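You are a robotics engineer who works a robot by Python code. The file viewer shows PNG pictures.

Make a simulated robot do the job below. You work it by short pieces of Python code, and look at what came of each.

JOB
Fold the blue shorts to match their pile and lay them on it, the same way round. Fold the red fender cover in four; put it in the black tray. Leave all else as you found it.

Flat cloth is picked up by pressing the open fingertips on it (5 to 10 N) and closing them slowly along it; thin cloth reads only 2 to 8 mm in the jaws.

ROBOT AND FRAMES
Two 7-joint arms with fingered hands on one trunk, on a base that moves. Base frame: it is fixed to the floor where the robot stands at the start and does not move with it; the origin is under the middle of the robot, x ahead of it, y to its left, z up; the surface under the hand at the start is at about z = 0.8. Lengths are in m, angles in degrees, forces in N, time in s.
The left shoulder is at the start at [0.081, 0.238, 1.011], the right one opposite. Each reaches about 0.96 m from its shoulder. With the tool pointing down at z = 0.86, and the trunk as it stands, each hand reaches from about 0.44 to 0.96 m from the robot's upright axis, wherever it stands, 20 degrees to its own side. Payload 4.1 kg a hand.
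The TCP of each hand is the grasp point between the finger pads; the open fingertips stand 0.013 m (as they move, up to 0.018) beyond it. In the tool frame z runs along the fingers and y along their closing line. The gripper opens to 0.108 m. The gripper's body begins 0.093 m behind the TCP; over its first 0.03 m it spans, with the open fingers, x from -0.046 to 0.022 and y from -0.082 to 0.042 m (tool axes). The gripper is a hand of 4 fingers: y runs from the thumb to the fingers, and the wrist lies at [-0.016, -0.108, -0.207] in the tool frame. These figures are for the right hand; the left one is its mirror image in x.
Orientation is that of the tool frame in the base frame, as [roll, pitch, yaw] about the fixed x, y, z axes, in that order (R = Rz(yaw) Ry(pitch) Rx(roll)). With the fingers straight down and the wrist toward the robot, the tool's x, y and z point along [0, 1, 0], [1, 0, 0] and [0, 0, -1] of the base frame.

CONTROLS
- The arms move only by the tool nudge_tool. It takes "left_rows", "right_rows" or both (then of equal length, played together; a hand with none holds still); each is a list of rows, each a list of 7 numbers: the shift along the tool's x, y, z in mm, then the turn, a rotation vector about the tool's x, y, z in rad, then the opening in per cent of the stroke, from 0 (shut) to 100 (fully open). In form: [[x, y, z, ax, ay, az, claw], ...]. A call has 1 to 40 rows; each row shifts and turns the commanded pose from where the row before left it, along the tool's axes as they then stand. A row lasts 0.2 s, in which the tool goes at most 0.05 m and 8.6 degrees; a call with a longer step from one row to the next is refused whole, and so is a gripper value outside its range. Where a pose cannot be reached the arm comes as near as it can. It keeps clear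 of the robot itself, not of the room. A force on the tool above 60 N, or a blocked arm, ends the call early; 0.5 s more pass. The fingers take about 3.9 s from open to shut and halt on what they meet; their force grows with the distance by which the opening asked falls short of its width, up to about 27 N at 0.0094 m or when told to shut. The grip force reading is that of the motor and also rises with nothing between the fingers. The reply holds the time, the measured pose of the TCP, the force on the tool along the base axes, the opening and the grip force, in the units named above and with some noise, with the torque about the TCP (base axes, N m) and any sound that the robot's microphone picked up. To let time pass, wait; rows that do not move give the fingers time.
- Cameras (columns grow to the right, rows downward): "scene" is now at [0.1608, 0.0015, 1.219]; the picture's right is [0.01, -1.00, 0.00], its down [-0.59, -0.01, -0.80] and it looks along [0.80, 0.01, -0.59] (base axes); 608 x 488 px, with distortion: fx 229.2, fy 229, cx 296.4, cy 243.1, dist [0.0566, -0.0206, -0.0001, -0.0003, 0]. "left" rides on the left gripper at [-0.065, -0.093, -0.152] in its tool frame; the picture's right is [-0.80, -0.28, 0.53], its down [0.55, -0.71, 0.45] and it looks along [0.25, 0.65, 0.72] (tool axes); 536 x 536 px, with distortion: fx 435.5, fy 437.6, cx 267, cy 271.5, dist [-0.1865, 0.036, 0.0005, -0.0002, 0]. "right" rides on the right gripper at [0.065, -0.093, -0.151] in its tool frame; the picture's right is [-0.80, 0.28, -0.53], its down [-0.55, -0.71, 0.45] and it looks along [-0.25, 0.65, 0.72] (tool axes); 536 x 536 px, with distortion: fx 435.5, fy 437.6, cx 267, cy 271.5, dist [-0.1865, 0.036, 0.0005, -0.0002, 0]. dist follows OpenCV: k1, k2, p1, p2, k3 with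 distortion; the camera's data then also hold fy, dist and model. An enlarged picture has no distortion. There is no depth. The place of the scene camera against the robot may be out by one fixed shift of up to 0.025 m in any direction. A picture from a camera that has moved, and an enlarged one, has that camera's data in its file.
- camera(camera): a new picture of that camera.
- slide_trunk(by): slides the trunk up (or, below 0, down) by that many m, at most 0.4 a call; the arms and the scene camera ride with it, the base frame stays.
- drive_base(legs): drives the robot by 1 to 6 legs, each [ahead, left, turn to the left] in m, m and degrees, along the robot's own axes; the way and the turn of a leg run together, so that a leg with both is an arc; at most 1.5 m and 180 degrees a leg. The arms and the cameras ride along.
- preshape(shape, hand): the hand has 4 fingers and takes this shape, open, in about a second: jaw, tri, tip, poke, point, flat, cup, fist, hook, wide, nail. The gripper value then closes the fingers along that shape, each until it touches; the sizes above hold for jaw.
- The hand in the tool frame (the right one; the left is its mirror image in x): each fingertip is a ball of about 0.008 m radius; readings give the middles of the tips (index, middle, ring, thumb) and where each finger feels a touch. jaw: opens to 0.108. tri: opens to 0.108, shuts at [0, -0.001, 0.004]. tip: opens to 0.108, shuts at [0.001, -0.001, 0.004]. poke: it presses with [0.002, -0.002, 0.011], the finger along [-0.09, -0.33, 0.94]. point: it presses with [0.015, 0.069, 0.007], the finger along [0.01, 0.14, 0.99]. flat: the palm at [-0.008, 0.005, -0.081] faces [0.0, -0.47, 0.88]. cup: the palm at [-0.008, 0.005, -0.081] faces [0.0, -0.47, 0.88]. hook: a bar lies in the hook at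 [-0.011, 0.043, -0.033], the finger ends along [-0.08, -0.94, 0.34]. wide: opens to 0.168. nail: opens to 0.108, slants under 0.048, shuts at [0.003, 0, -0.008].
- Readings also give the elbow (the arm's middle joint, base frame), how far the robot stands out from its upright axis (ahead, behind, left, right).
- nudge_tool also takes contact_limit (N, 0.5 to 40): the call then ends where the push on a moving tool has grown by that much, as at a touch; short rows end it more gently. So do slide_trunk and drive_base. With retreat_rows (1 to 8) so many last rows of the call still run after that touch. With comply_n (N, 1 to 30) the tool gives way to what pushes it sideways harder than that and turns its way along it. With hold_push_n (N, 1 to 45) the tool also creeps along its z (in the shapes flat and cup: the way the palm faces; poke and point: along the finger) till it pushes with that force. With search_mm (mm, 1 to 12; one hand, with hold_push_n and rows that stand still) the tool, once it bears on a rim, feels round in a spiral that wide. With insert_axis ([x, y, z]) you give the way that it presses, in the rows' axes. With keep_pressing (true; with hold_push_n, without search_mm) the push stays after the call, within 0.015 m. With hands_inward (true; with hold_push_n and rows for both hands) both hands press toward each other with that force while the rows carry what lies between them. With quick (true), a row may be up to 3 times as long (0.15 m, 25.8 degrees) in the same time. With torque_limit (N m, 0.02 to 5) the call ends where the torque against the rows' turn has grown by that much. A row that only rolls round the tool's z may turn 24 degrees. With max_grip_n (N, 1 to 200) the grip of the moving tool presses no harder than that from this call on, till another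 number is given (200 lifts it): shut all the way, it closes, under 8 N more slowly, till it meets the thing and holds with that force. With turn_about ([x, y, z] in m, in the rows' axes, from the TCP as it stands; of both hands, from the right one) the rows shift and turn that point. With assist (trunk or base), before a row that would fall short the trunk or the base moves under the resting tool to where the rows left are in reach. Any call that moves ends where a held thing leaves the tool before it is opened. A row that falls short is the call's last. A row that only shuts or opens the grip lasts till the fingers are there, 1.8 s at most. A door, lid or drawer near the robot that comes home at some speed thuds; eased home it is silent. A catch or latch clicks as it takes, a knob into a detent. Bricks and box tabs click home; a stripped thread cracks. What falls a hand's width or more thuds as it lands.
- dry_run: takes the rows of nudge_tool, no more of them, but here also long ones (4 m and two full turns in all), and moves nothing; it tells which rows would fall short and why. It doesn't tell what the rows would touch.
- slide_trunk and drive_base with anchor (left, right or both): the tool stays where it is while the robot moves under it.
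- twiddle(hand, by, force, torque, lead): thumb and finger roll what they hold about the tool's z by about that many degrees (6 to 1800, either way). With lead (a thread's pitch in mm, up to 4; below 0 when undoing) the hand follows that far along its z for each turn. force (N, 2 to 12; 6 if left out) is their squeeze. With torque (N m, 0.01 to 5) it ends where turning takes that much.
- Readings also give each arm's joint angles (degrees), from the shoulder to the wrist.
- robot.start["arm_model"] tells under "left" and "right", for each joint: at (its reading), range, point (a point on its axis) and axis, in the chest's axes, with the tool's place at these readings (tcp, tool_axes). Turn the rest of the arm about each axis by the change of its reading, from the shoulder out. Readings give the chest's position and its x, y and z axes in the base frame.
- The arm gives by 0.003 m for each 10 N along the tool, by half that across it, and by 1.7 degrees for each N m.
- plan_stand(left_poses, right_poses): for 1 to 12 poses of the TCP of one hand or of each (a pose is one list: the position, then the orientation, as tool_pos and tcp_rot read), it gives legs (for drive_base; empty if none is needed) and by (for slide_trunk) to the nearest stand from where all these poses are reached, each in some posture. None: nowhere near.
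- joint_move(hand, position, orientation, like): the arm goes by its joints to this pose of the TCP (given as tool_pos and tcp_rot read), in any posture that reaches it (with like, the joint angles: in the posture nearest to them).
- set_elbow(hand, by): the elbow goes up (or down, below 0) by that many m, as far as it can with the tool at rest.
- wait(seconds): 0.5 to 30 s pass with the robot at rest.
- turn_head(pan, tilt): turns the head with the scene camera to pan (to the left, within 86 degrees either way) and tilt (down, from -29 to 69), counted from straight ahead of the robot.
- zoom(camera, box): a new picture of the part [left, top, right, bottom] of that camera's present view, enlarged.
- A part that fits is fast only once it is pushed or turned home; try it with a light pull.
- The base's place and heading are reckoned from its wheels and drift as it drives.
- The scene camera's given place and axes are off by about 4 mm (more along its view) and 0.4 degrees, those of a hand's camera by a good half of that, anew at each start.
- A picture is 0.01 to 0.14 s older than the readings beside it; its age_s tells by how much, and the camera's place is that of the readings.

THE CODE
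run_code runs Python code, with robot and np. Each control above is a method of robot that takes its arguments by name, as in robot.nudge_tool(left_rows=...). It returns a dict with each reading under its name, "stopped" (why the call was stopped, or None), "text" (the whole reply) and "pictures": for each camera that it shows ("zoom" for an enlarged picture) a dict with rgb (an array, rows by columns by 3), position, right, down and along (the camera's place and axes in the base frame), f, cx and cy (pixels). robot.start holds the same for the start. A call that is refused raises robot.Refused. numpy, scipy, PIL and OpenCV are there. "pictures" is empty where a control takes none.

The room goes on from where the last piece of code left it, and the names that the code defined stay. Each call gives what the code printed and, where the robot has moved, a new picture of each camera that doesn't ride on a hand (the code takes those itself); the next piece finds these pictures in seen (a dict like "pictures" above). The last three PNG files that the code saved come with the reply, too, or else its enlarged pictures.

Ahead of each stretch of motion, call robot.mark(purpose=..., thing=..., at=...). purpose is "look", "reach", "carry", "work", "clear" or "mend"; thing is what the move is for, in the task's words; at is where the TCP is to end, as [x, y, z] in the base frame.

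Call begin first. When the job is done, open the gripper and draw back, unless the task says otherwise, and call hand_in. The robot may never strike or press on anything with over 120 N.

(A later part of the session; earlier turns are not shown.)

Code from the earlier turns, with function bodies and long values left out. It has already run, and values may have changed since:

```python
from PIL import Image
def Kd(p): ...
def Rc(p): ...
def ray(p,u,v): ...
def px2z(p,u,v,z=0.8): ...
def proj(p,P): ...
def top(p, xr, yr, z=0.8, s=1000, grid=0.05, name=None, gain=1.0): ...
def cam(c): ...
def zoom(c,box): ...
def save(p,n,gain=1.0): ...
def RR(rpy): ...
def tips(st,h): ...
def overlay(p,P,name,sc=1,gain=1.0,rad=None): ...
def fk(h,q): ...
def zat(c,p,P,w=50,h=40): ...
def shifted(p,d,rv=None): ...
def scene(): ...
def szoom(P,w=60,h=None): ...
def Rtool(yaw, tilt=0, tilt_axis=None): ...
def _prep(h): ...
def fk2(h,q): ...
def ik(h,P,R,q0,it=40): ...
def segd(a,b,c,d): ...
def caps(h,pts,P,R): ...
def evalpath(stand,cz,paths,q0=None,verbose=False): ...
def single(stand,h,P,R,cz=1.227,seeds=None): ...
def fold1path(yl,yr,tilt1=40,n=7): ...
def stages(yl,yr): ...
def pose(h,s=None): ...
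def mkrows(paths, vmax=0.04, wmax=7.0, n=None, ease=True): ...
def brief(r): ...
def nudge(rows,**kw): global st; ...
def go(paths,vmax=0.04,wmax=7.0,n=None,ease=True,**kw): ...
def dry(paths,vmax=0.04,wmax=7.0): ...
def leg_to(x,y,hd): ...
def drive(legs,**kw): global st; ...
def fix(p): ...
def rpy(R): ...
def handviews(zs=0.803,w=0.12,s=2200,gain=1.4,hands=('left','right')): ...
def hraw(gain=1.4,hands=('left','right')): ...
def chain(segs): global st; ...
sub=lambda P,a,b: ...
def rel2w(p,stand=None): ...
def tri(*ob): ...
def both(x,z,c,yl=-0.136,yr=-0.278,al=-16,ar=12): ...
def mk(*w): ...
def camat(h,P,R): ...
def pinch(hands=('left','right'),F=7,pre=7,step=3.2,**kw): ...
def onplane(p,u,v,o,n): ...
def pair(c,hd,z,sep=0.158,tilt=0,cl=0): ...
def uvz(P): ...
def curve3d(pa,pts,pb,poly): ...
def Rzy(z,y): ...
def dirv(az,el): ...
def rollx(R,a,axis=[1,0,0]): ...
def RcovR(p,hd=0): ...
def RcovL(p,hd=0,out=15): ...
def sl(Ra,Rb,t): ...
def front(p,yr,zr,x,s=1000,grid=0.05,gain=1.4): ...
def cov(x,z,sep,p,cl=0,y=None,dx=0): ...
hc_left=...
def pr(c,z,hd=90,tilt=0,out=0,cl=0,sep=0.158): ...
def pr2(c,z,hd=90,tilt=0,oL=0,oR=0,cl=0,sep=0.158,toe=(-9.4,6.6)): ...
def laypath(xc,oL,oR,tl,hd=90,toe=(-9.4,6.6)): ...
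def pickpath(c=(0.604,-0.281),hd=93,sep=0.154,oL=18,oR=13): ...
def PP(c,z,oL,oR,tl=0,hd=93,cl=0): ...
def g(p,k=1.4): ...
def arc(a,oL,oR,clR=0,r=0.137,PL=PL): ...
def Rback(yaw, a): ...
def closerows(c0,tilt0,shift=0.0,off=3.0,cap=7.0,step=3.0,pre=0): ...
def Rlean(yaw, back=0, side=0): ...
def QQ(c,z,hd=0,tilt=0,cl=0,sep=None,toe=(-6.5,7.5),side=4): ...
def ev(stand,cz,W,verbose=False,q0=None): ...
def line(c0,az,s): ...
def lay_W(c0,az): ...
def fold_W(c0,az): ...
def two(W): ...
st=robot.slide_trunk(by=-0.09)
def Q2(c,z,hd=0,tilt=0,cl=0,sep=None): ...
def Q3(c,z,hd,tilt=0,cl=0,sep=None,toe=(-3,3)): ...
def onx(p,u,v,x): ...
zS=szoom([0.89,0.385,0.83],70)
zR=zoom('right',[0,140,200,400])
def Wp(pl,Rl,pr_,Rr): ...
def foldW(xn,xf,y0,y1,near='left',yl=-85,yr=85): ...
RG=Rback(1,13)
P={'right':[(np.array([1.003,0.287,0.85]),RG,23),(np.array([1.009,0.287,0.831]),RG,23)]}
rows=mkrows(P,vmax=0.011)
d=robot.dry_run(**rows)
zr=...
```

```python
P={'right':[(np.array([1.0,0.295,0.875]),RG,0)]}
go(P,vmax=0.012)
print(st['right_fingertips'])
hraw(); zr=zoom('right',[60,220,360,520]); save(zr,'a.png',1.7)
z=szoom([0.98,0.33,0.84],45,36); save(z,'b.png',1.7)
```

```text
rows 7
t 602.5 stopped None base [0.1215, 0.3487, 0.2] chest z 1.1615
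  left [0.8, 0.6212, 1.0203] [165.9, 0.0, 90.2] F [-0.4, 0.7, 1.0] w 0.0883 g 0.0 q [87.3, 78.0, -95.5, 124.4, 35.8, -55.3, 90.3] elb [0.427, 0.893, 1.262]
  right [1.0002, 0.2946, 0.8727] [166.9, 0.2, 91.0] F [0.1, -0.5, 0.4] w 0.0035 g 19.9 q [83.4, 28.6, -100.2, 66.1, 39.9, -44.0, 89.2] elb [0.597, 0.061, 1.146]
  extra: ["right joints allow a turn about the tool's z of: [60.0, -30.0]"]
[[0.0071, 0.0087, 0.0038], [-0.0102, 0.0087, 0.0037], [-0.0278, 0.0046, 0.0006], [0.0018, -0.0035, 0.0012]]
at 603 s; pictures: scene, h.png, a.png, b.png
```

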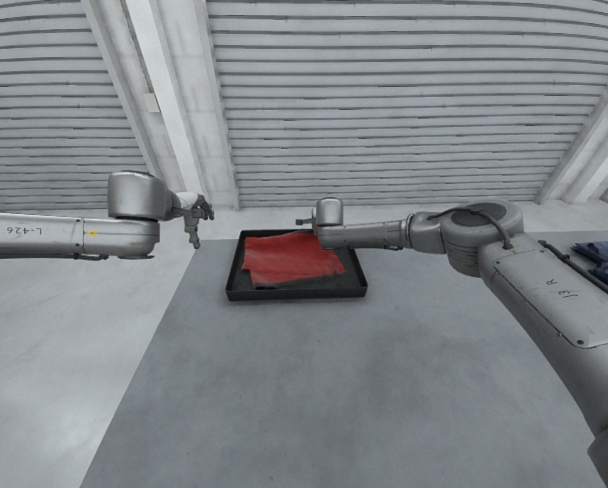

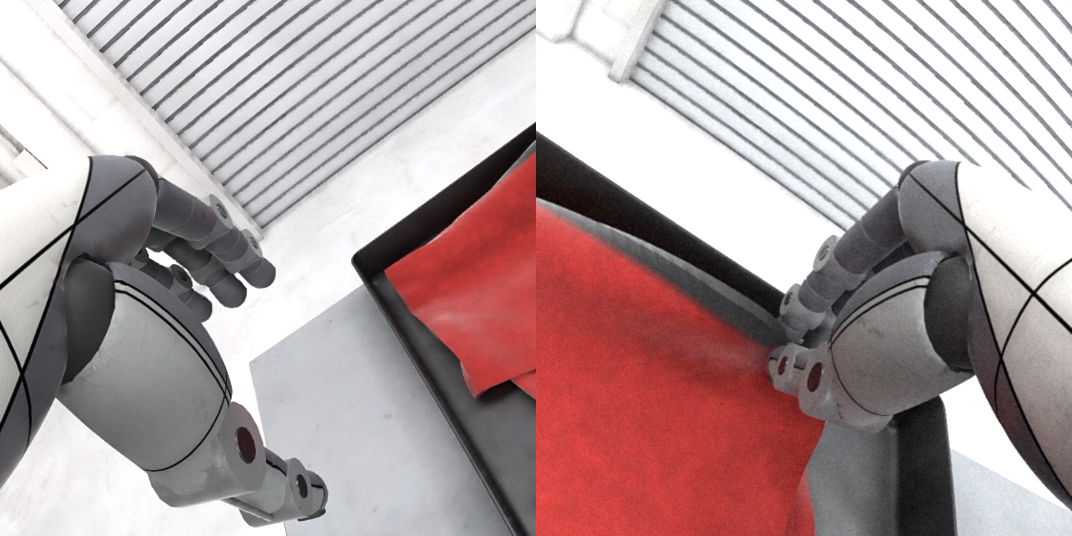

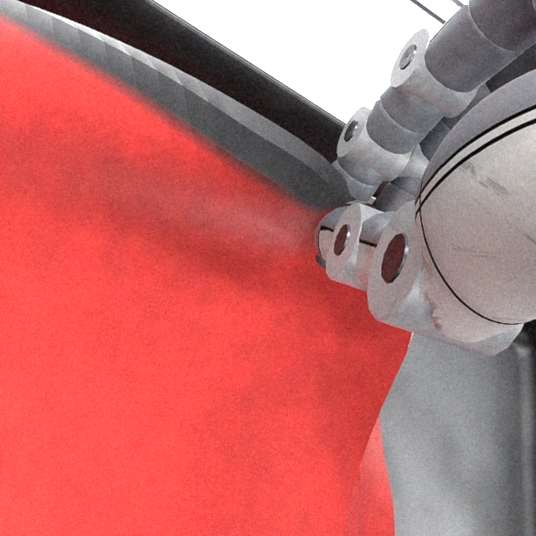

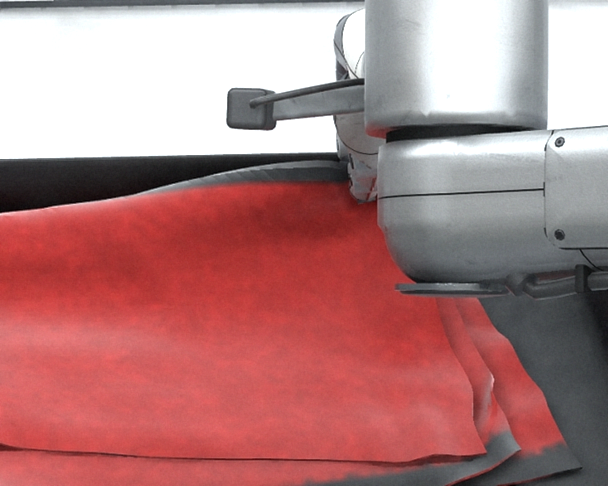

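```python
P={'right':[(np.array([0.975,0.315,0.96]),Rback(1,14),0),(np.array([0.94,0.35,1.08]),Rback(1,16),0)]}
rows=mkrows(P,vmax=0.022); d=robot.dry_run(**rows); print(d['text'][:100])
if 'every row is in reach' in d['text']:
    nudge(rows)
    hraw()
    z=szoom([0.93,0.38,0.92],90,72); Image.fromarray(g(z,1.6)).resize((1216,976),Image.BICUBIC).save('a.png')
```

```text
every row is in reach
right fingertips at the last pose, as now bent (base frame): [[0.949, 0.356, 1
t 606.0 stopped None base [0.1215, 0.3486, 0.2] chest z 1.1617
  left [0.8001, 0.621, 1.0204] [165.9, 0.0, 90.2] F [-1.0, 0.9, 1.3] w 0.0883 g 0.1 q [87.2, 78.0, -95.5, 124.4, 35.7, -55.3, 90.3] elb [0.427, 0.893, 1.263]
  right [0.9395, 0.3495, 1.0802] [163.8, -0.2, 90.9] F [0.3, 0.6, 1.0] w 0.0035 g 19.8 q [100.5, 36.7, -93.8, 87.5, 50.1, -61.8, 89.3] elb [0.584, 0.046, 1.278]
  extra: ["right joints allow a turn about the tool's z of: [80.0, -50.0]"]
at 607 s; pictures: scene, h.png, a.png
```

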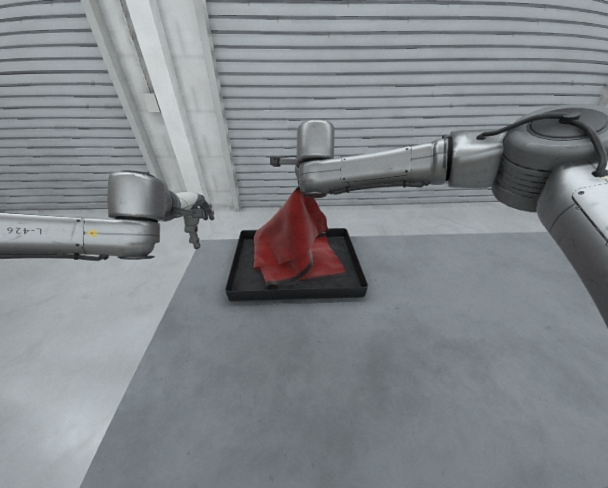

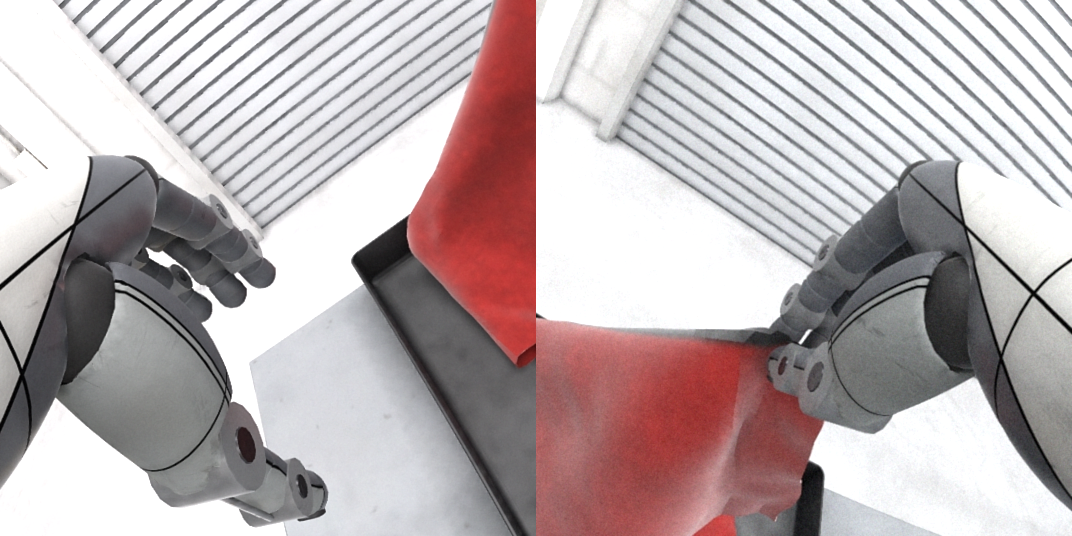

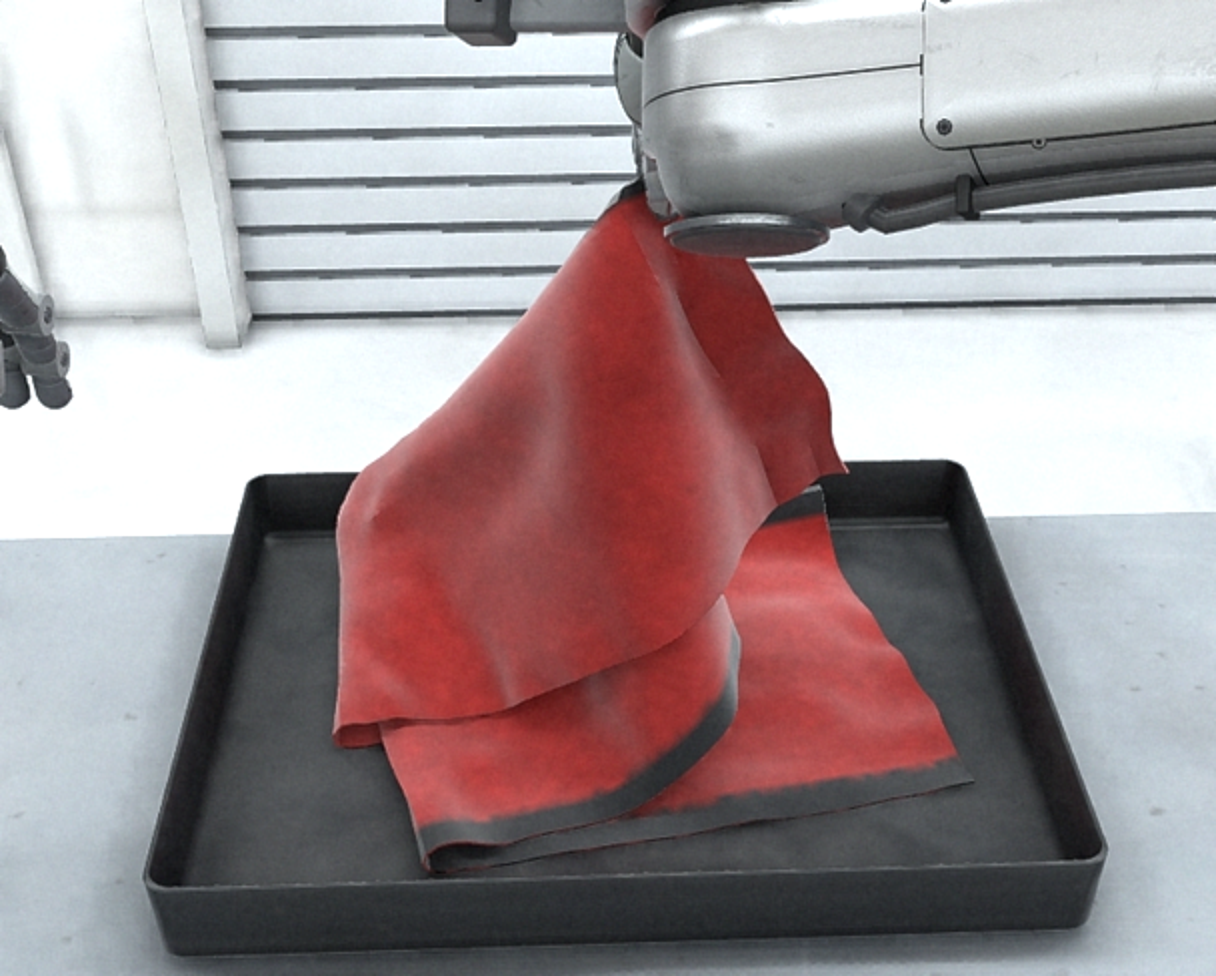

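```python
robot.mark(purpose='mend',thing='red fender cover, first fold askew',at=[0.86,0.31,1.57])
st=robot.slide_trunk(by=0.14); brief(st)
P={'right':[(np.array([0.91,0.34,1.38]),Rback(1,26),0),(np.array([0.86,0.31,1.57]),Rback(0,38),0)],
   'left':[(np.array([0.80,0.65,1.10]),Rback(-10,14),65),(np.array([0.78,0.67,1.04]),Rback(-20,14),50)]}
rows=mkrows(P,vmax=0.022); d=robot.dry_run(**rows); print(d['text'][:400])
if 'every row is in reach' in d['text']:
    nudge(rows)
    hraw()
    z=szoom([0.88,0.36,1.08],140,112); Image.fromarray(g(z,1.6)).resize((1216,976),Image.BICUBIC).save('a.png')
```

```text
t 609.8 stopped None base [0.1215, 0.3487, 0.2] chest z 1.3013
  left [0.8003, 0.6212, 1.1592] [165.9, 0.0, 90.2] F [0.6, 0.1, 0.2] w 0.0883 g 0.0 q [87.3, 78.1, -95.7, 124.5, 35.6, -55.2, 90.4] elb [0.427, 0.893, 1.402]
  right [0.9403, 0.3503, 1.2194] [163.8, -0.2, 90.9] F [-0.7, 0.5, 0.6] w 0.0035 g 20.2 q [100.7, 36.6, -93.9, 87.4, 50.3, -61.6, 89.4] elb [0.584, 0.047, 1.418]
every row is in reach
left fingertips at the last pose, as now bent (base frame): [[0.823, 0.643, 1.049], [0.829, 0.66, 1.05], [0.836, 0.678, 1.054], [0.736, 0.691, 1.026]]
right fingertips at the last pose, as now bent (base frame): [[0.869, 0.315, 1.573], [0.869, 0.298, 1.573], [0.863, 0.28, 1.572], [0.857, 0.31, 1.568]]
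t 615.5 stopped None base [0.1215, 0.3487, 0.2] chest z 1.3016
  left [0.7799, 0.6686, 1.0414] [166.3, -0.1, 69.9] F [-0.3, 0.8, 1.2] w 0.0541 g 0.0 q [68.6, 82.4, -95.4, 115.2, 18.5, -24.0, 80.3] elb [0.387, 0.926, 1.345]
  right [0.8588, 0.3078, 1.5712] [142.1, 0.2, 90.2] F [0.2, 0.0, 0.0] w 0.0026 g 20.0 q [123.6, 51.1, -84.8, 96.0, 54.7, -72.1, 81.3] elb [0.494, -0.002, 1.568]
  extra: ["left joints allow a turn about the tool's z of: [360.0, -130.0]", "right joints allow a turn about the tool's z of: [100.0, -110.0]"]
at 617 s; pictures: scene, h.png, a.png
```

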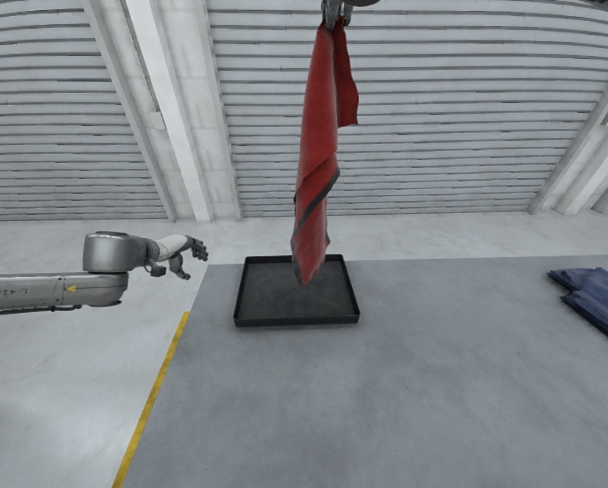

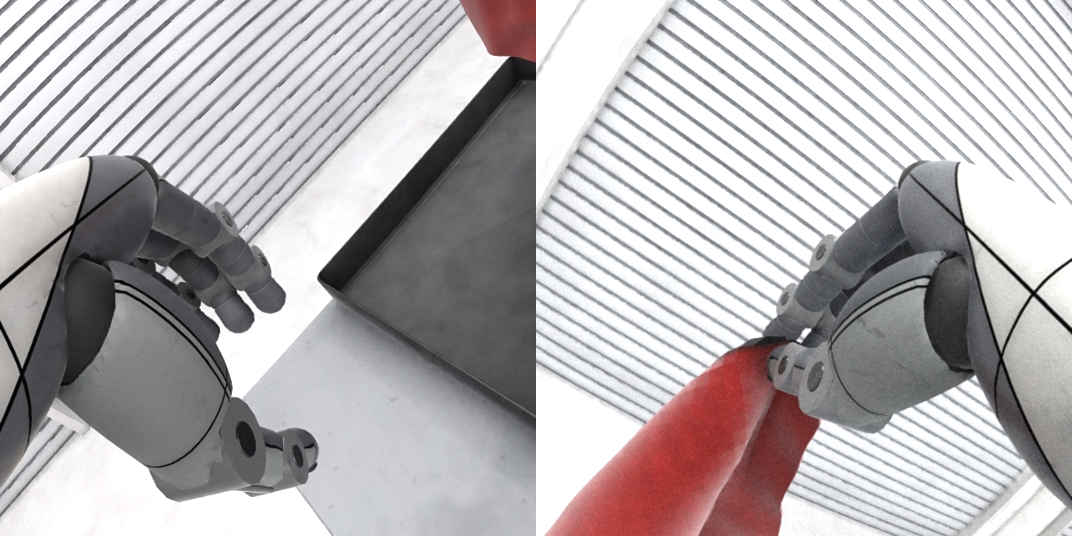

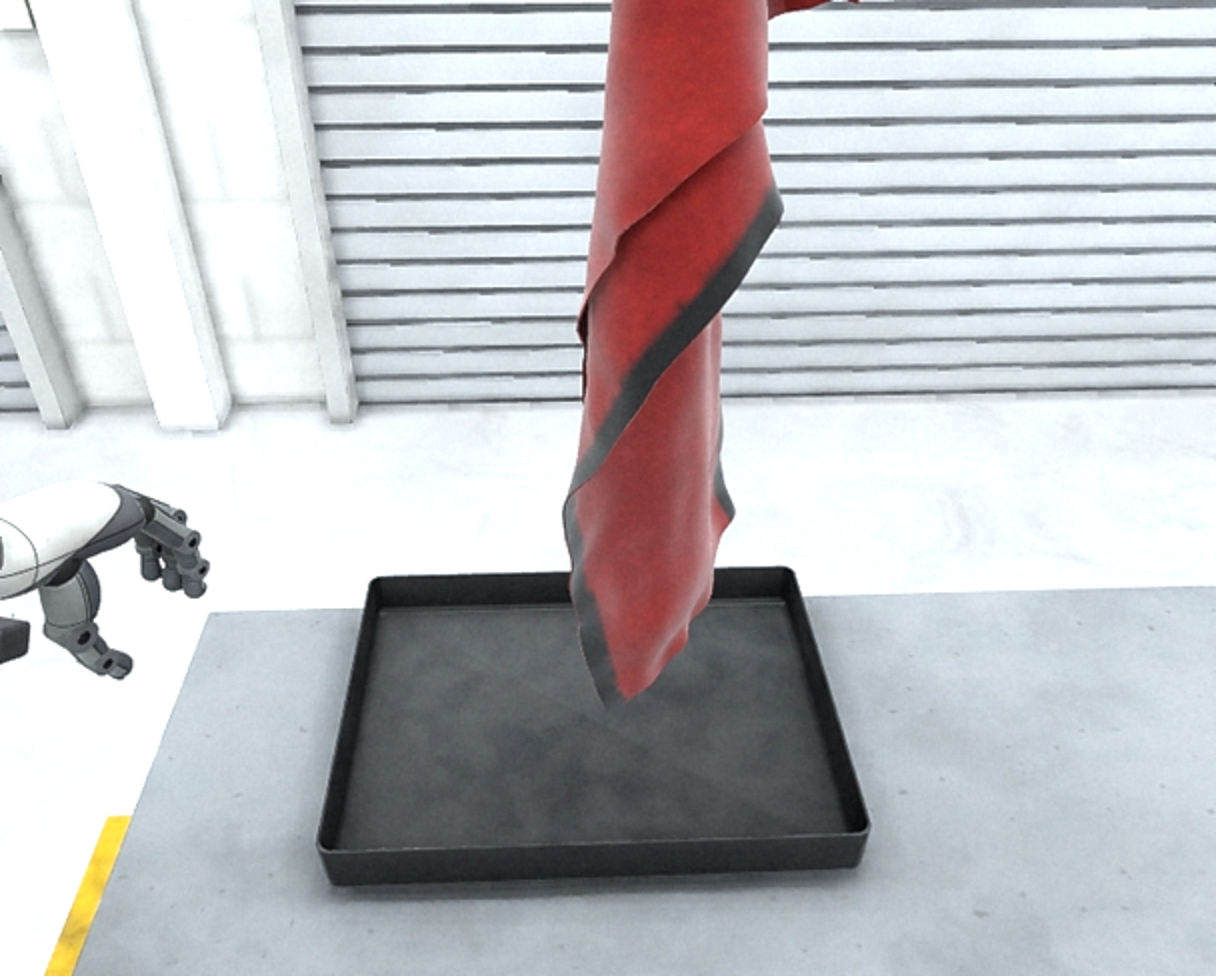

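```python
for x in (0.80,0.85,0.90): print(x,'tip',onx(z,618/2,708/2,x),'H',onx(z,735/2,515/2,x+0.05))
zt=onx(z,618/2,708/2,0.88)[2]
if zt>0.87:
    drive([leg_to(-0.085,0.29,0)])
    Pg=pose('right')[0]
    z2=szoom([Pg[0],Pg[1]+0.02,1.05],140,112); Image.fromarray(g(z2,1.6)).resize((1216,976),Image.BICUBIC).save('a.png'); hraw()
```

```text
0.8 tip [0.8   0.352 0.93 ] H [0.85  0.27  1.079]
0.85 tip [0.85  0.351 0.873] H [0.9   0.262 1.04 ]
0.9 tip [0.9   0.35  0.816] H [0.95  0.253 1.002]
at 617 s; pictures: none, as the robot has not moved
```

```python
drive([leg_to(-0.085,0.29,0)])
Pg=pose('right')[0]
z2=szoom([Pg[0],Pg[1]+0.02,1.05],140,112); Image.fromarray(g(z2,1.6)).resize((1216,976),Image.BICUBIC).save('a.png'); hraw()
```

```text
t 621.3 stopped None base [-0.0827, 0.2919, 0.4] chest z 1.3015
  left [0.5765, 0.6093, 1.0412] [166.3, -0.1, 69.8] F [0.1, 0.0, 0.4] w 0.0541 g 0.1 q [68.6, 82.4, -95.4, 115.2, 18.5, -24.0, 80.3] elb [0.183, 0.868, 1.345]
  right [0.6556, 0.2485, 1.5705] [142.0, -0.2, 90.0] F [0.6, -0.1, -0.1] w 0.0026 g 19.9 q [123.4, 51.1, -84.8, 96.0, 54.5, -72.0, 81.7] elb [0.289, -0.061, 1.568]
at 623 s; pictures: scene, a.png, h.png
```

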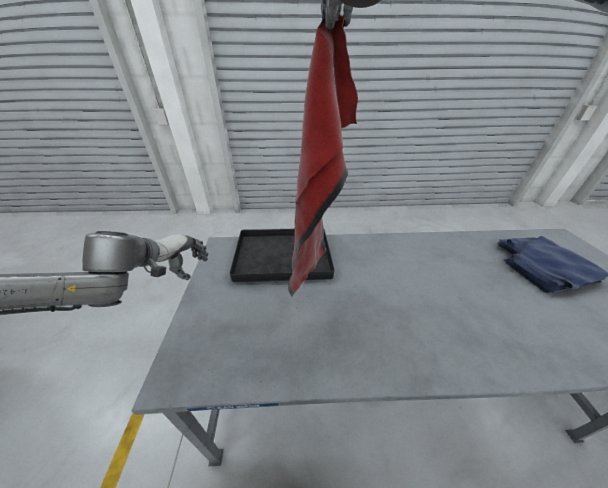

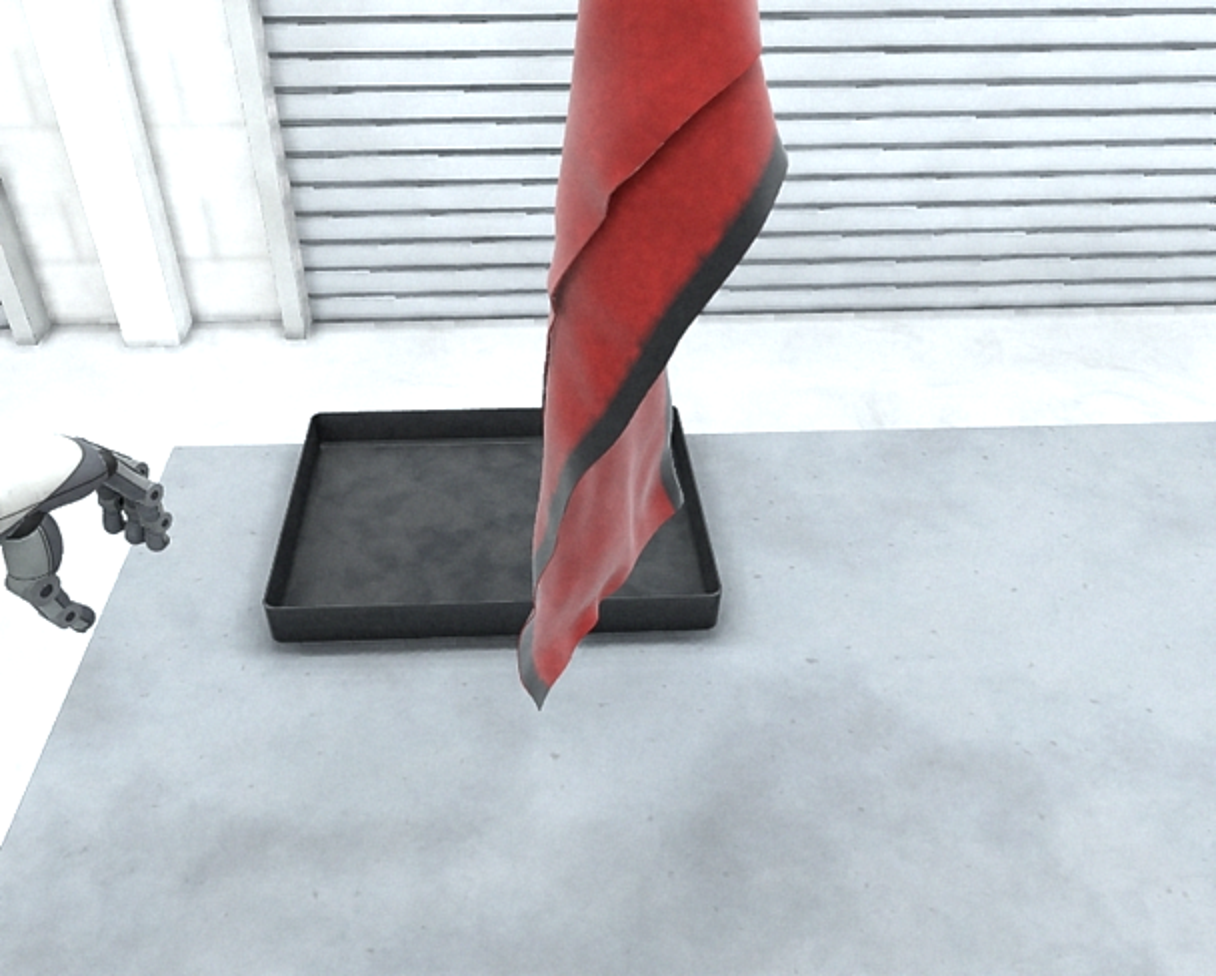

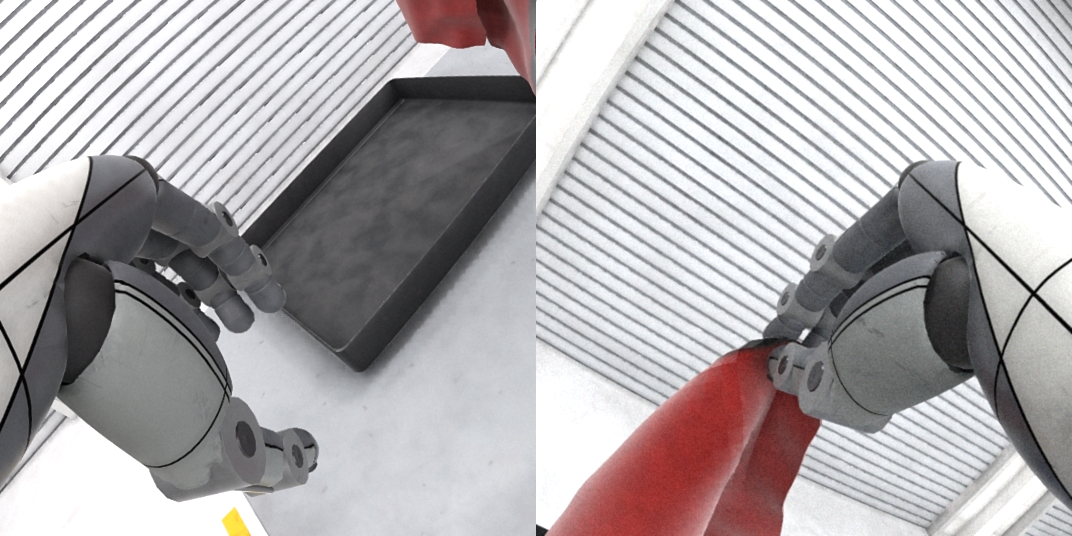

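```python
P={'right':[(np.array([0.60,0.21,1.535]),Rback(0,36),0),(np.array([0.565,0.10,1.44]),Rback(0,32),0),(np.array([0.56,-0.05,1.30]),Rback(0,26),0),(np.array([0.57,-0.21,1.14]),Rback(0,20),0)]}
rows=mkrows(P,vmax=0.024); d=robot.dry_run(**rows); print(len(rows['right_rows']),d['text'][:300])
if 'every row is in reach' in d['text']:
    robot.mark(purpose='mend',thing='red fender cover, first fold askew',at=[0.57,-0.21,1.14])
    nudge(rows)
    z=szoom([0.6,0.0,0.88],100,80); Image.fromarray(g(z,1.5)).resize((1216,976),Image.BICUBIC).save('a.png')
    top(z,(0.38,0.8),(-0.25,0.35),z=0.808,s=1600,grid=0.05,name='b.png',gain=1.4)
```

```text
34 every row is in reach
right fingertips at the last pose, as now bent (base frame): [[0.579, -0.201, 1.14], [0.579, -0.219, 1.14], [0.573, -0.238, 1.14], [0.566, -0.208, 1.138]]
t 633.5 stopped None base [-0.0827, 0.2919, 0.4] chest z 1.3018
  left [0.576, 0.6082, 1.0419] [166.3, -0.1, 69.7] F [0.6, -0.3, 1.3] w 0.0541 g 0.1 q [68.6, 82.3, -95.4, 115.1, 18.5, -24.0, 80.3] elb [0.184, 0.868, 1.345]
  right [0.5701, -0.2106, 1.1402] [160.0, 0.0, 90.1] F [-0.8, 0.8, 1.1] w 0.0026 g 20.0 q [74.9, 100.9, -99.6, 112.2, 20.2, -20.2, 87.8] elb [0.084, -0.311, 1.405]
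  extra: ["right joints allow a turn about the tool's z of: [130.0, -20.0]"]
at 634 s; pictures: scene, a.png, b.png
```

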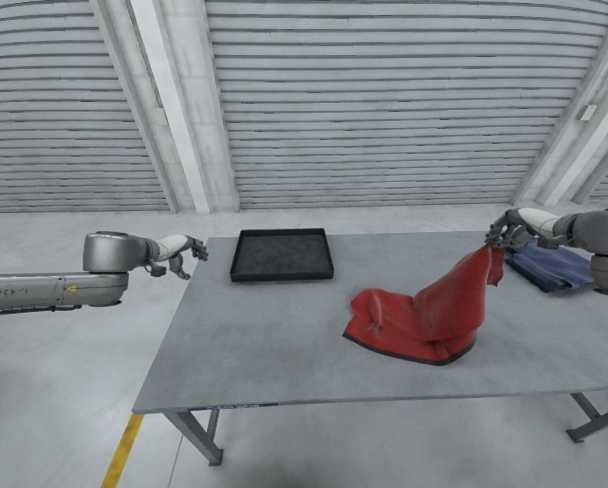

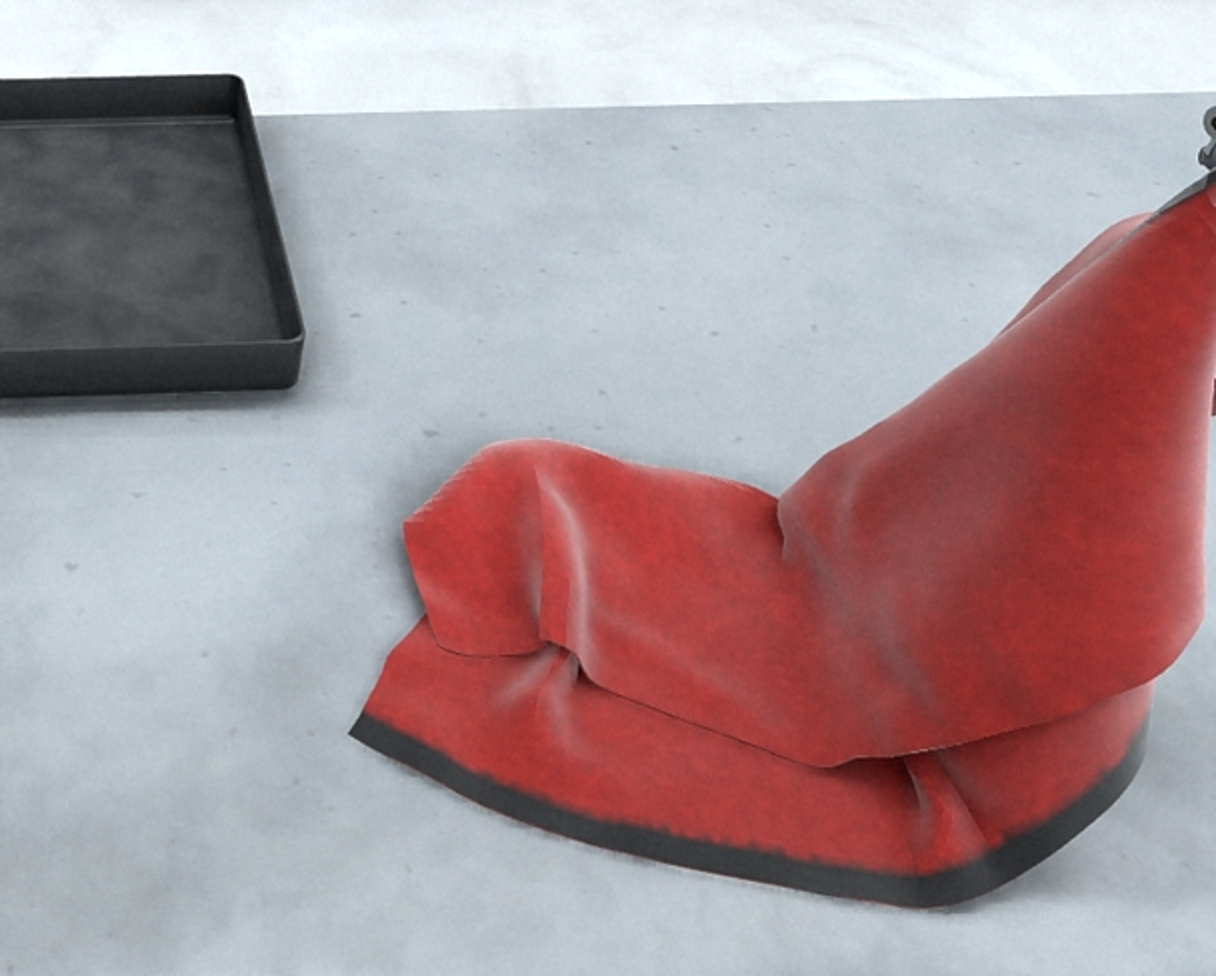

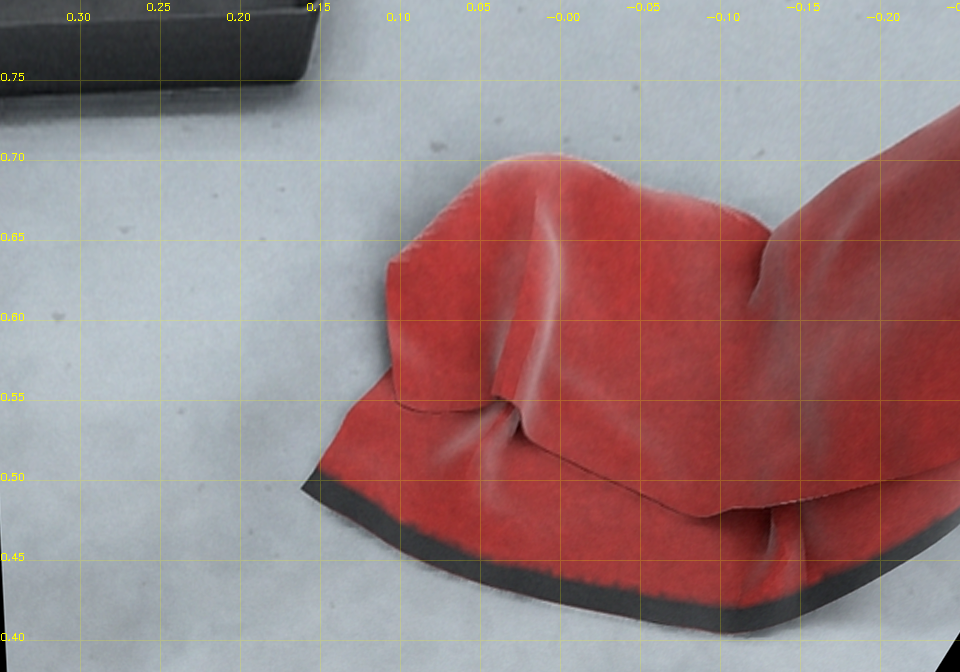

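```python
P={'left':[(np.array([0.62,0.40,0.97]),Rback(-50,16),50),(np.array([0.655,0.20,0.885]),Rback(-80,22),50)]}
rows=mkrows(P,vmax=0.035); d=robot.dry_run(**rows); print(d['text'][:300])
if 'every row is in reach' in d['text']:
    robot.mark(purpose='reach',thing='red fender cover, other crease end',at=[0.655,0.09,0.83])
    nudge(rows); hraw(); save(hc_left,'l.png',1.5)
    z=szoom([0.62,0.05,0.83],45,36); save(z,'a.png',1.5)
```

```text
every row is in reach
left fingertips at the last pose, as now bent (base frame): [[0.653, 0.167, 0.894], [0.671, 0.17, 0.894], [0.688, 0.173, 0.898], [0.653, 0.233, 0.869]]
t 638.7 stopped None base [-0.0827, 0.2919, 0.4] chest z 1.3021
  left [0.6555, 0.2017, 0.8852] [158.0, 0.0, 10.1] F [0.2, -0.1, 0.3] w 0.0541 g 0.0 q [73.9, 16.3, -116.5, 42.2, 25.1, 37.2, 62.3] elb [0.374, 0.53, 1.192]
  right [0.57, -0.2113, 1.1399] [160.0, 0.0, 90.1] F [-0.4, 0.2, 0.8] w 0.0026 g 19.8 q [74.9, 101.0, -99.6, 112.2, 20.1, -20.2, 87.9] elb [0.083, -0.311, 1.406]
  extra: ["left joints allow a turn about the tool's z of: [10.0, -160.0]"]
at 639 s; pictures: scene, h.png, l.png, a.png
```

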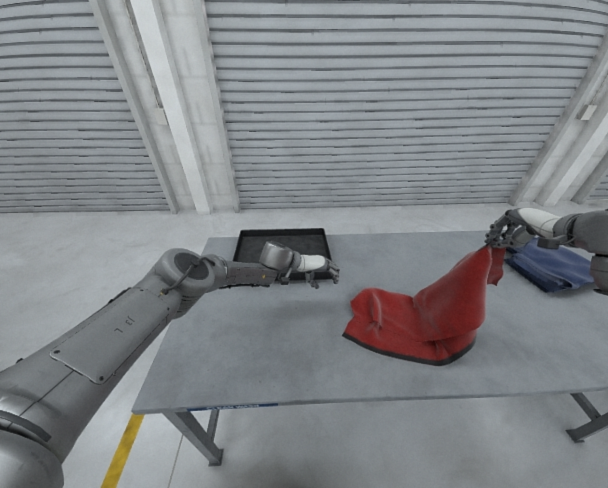

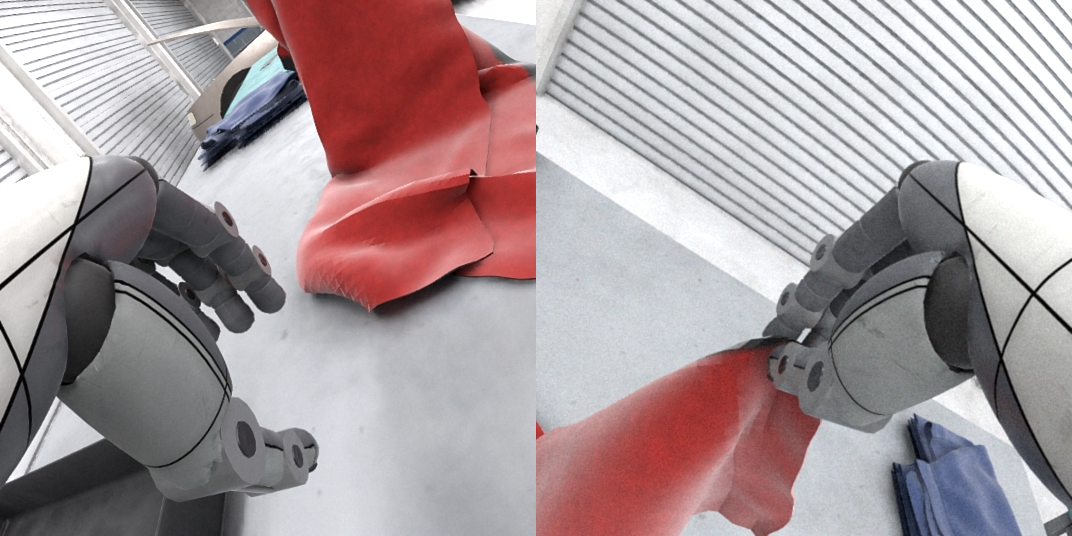

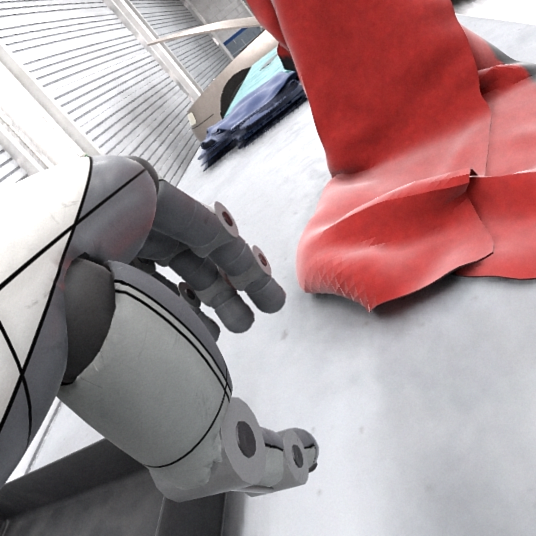

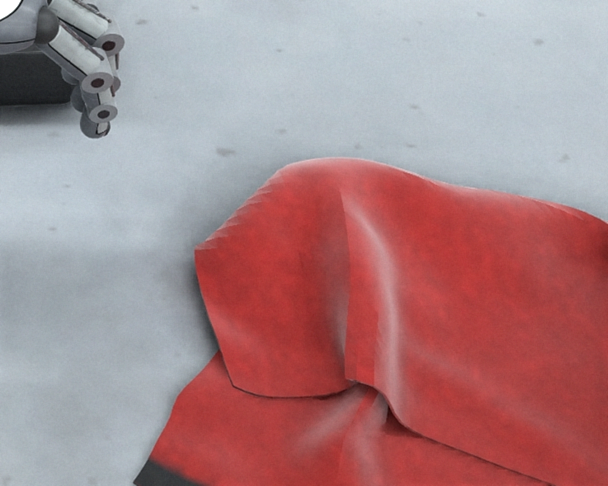

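```python
def RLair(az,el): return Rzy(dirv(az,el),dirv(az+90,0))
print(RLair(-90,-30).round(2))
stand=tuple(st['robot x, y, heading'])
for pos in ((0.52,0.15),(0.55,0.25),(0.48,0.25)):
  for yr in (80,100,120):
    for tl in (25,40):
      w=evalpath(stand,1.30,{'right':[([0.56,0.0,1.36],Rback(yr*0.5,25)),([*pos,1.56],Rback(yr,tl))]})
      print('R',pos,yr,tl,{k:round(float(v),3) for k,v in w.items()})
  for az in (-70,-90,-110):
    for el in (-20,-40):
      w=evalpath(stand,1.30,{'left':[([pos[0],pos[1]+0.2,0.98],RLair(az*0.8,-55)),([pos[0],pos[1]+0.08,0.96],RLair(az,el))]})
      print('  L',pos,az,el,{k:round(float(v),3) for k,v in w.items()})
```

```text
[[ 0.    1.    0.  ]
 [ 0.5   0.   -0.87]
 [-0.87  0.   -0.5 ]]
R (0.52, 0.15) 80 25 {'err': 0.0, 'lim': 0.856, 'aa': 9.0, 'body': 0.389}
R (0.52, 0.15) 80 40 {'err': 0.0, 'lim': 0.892, 'aa': 9.0, 'body': 0.403}
R (0.52, 0.15) 100 25 {'err': 0.0, 'lim': 0.886, 'aa': 9.0, 'body': 0.373}
R (0.52, 0.15) 100 40 {'err': 0.0, 'lim': 0.917, 'aa': 9.0, 'body': 0.389}
R (0.52, 0.15) 120 25 {'err': 0.17, 'lim': 0.99, 'aa': 9.0, 'body': 0.329}
R (0.52, 0.15) 120 40 {'err': 0.032, 'lim': 0.99, 'aa': 9.0, 'body': 0.351}
  L (0.52, 0.15) -70 -20 {'err': 0.0, 'lim': 0.766, 'aa': 9.0, 'body': 0.134}
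  L (0.52, 0.15) -70 -40 {'err': 0.0, 'lim': 0.766, 'aa': 9.0, 'body': 0.177}
  L (0.52, 0.15) -90 -20 {'err': 0.0, 'lim': 0.677, 'aa': 9.0, 'body': 0.243}
  L (0.52, 0.15) -90 -40 {'err': 0.0, 'lim': 0.677, 'aa': 9.0, 'body': 0.259}
  L (0.52, 0.15) -110 -20 {'err': 0.0, 'lim': 0.653, 'aa': 9.0, 'body': 0.313}
  L (0.52, 0.15) -110 -40 {'err': 0.0, 'lim': 0.653, 'aa': 9.0, 'body': 0.313}
R (0.55, 0.25) 80 25 {'err': 0.0, 'lim': 0.814, 'aa': 9.0, 'body': 0.369}
R (0.55, 0.25) 80 40 {'err': 0.0, 'lim': 0.836, 'aa': 9.0, 'body': 0.387}
R (0.55, 0.25) 100 25 {'err': 0.0, 'lim': 0.846, 'aa': 9.0, 'body': 0.344}
R (0.55, 0.25) 100 40 {'err': 0.0, 'lim': 0.877, 'aa': 9.0, 'body': 0.365}
R (0.55, 0.25) 120 25 {'err': 0.091, 'lim': 0.99, 'aa': 9.0, 'body': 0.292}
R (0.55, 0.25) 120 40 {'err': 0.049, 'lim': 0.99, 'aa': 9.0, 'body': 0.313}
  L (0.55, 0.25) -70 -20 {'err': 0.0, 'lim': 0.679, 'aa': 9.0, 'body': 0.201}
  L (0.55, 0.25) -70 -40 {'err': 0.0, 'lim': 0.679, 'aa': 9.0, 'body': 0.238}
  L (0.55, 0.25) -90 -20 {'err': 0.0, 'lim': 0.649, 'aa': 9.0, 'body': 0.313}
  L (0.55, 0.25) -90 -40 {'err': 0.0, 'lim': 0.649, 'aa': 9.0, 'body': 0.32}
  L (0.55, 0.25) -110 -20 {'err': 0.0, 'lim': 0.721, 'aa': 9.0, 'body': 0.373}
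  L (0.55, 0.25) -110 -40 {'err': 0.0, 'lim': 0.61, 'aa': 9.0, 'body': 0.373}
R (0.48, 0.25) 80 25 {'err': 0.0, 'lim': 0.828, 'aa': 9.0, 'body': 0.382}
R (0.48, 0.25) 80 40 {'err': 0.0, 'lim': 0.847, 'aa': 9.0, 'body': 0.395}
R (0.48, 0.25) 100 25 {'err': 0.0, 'lim': 0.876, 'aa': 9.0, 'body': 0.37}
R (0.48, 0.25) 100 40 {'err': 0.0, 'lim': 0.901, 'aa': 9.0, 'body': 0.385}
R (0.48, 0.25) 120 25 {'err': 0.0, 'lim': 0.913, 'aa': 9.0, 'body': 0.343}
R (0.48, 0.25) 120 40 {'err': 0.0, 'lim': 0.916, 'aa': 9.0, 'body': 0.359}
  L (0.48, 0.25) -70 -20 {'err': 0.0, 'lim': 0.809, 'aa': 9.0, 'body': 0.172}
  L (0.48, 0.25) -70 -40 {'err': 0.0, 'lim': 0.809, 'aa': 9.0, 'body': 0.197}
  L (0.48, 0.25) -90 -20 {'err': 0.0, 'lim': 0.806, 'aa': 9.0, 'body': 0.278}
  L (0.48, 0.25) -90 -40 {'err': 0.0, 'lim': 0.806, 'aa': 9.0, 'body': 0.281}
  L (0.48, 0.25) -110 -20 {'err': 0.0, 'lim': 0.755, 'aa': 9.0, 'body': 0.325}
  L (0.48, 0.25) -110 -40 {'err': 0.0, 'lim': 0.755, 'aa': 9.0, 'body': 0.325}
at 639 s; pictures: none, as the robot has not moved
```

```python
P={'right':[(np.array([0.57,-0.08,1.33]),Rback(25,24),0),(np.array([0.56,0.03,1.49]),Rback(60,28),0),(np.array([0.56,0.08,1.57]),Rback(85,30),0)],
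   'left':[(np.array([0.62,0.26,0.93]),sl(Rback(-80,22),RLair(-90,-25),0.3),50),(np.array([0.55,0.32,0.97]),sl(Rback(-80,22),RLair(-90,-25),0.7),55),(np.array([0.52,0.32,0.98]),RLair(-90,-25),60)]}
rows=mkrows(P,vmax=0.024,wmax=5); d=robot.dry_run(**rows); print(len(rows['left_rows']),d['text'][:300])
if 'every row is in reach' in d['text']:
    robot.mark(purpose='mend',thing='red fender cover, crease end curled under',at=[0.56,0.08,1.57])
    nudge(rows); hraw(); save(hc_left,'l.png',1.5)
    z=szoom([0.56,0.1,1.05],140,112); Image.fromarray(g(z,1.6)).resize((1216,976),Image.BICUBIC).save('a.png')
```

```text
29 every row is in reach
left fingertips at the last pose, as now bent (base frame): [[0.554, 0.312, 0.986], [0.555, 0.32, 0.968], [0.556, 0.331, 0.955], [0.485, 0.318, 0.975]]
right fingertips at the last pose, as now bent (base frame): [[0.552, 0.091, 1.571], [0.57, 0.09, 1.571], [0.588, 0.081, 1.571
t 645.8 stopped None base [-0.0827, 0.2919, 0.4] chest z 1.3016
  left [0.5201, 0.3196, 0.9791] [179.3, 64.9, 89.4] F [1.9, -0.6, 1.0] w 0.0643 g 0.0 q [23.8, 40.2, -48.7, 112.2, 26.8, -24.7, 92.4] elb [0.162, 0.748, 1.033]
  right [0.5609, 0.0808, 1.5705] [149.9, -0.2, 175.0] F [-1.7, -0.3, -1.7] w 0.0026 g 19.6 q [105.8, 62.8, -48.2, 56.6, 144.8, -88.9, -38.2] elb [0.282, -0.156, 1.497]
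  extra: ["left joints allow a turn about the tool's z of: [360.0, -130.0]", "right joints allow a turn about the tool's z of: [170.0, -20.0]"]
at 647 s; pictures: scene, h.png, l.png, a.png
```

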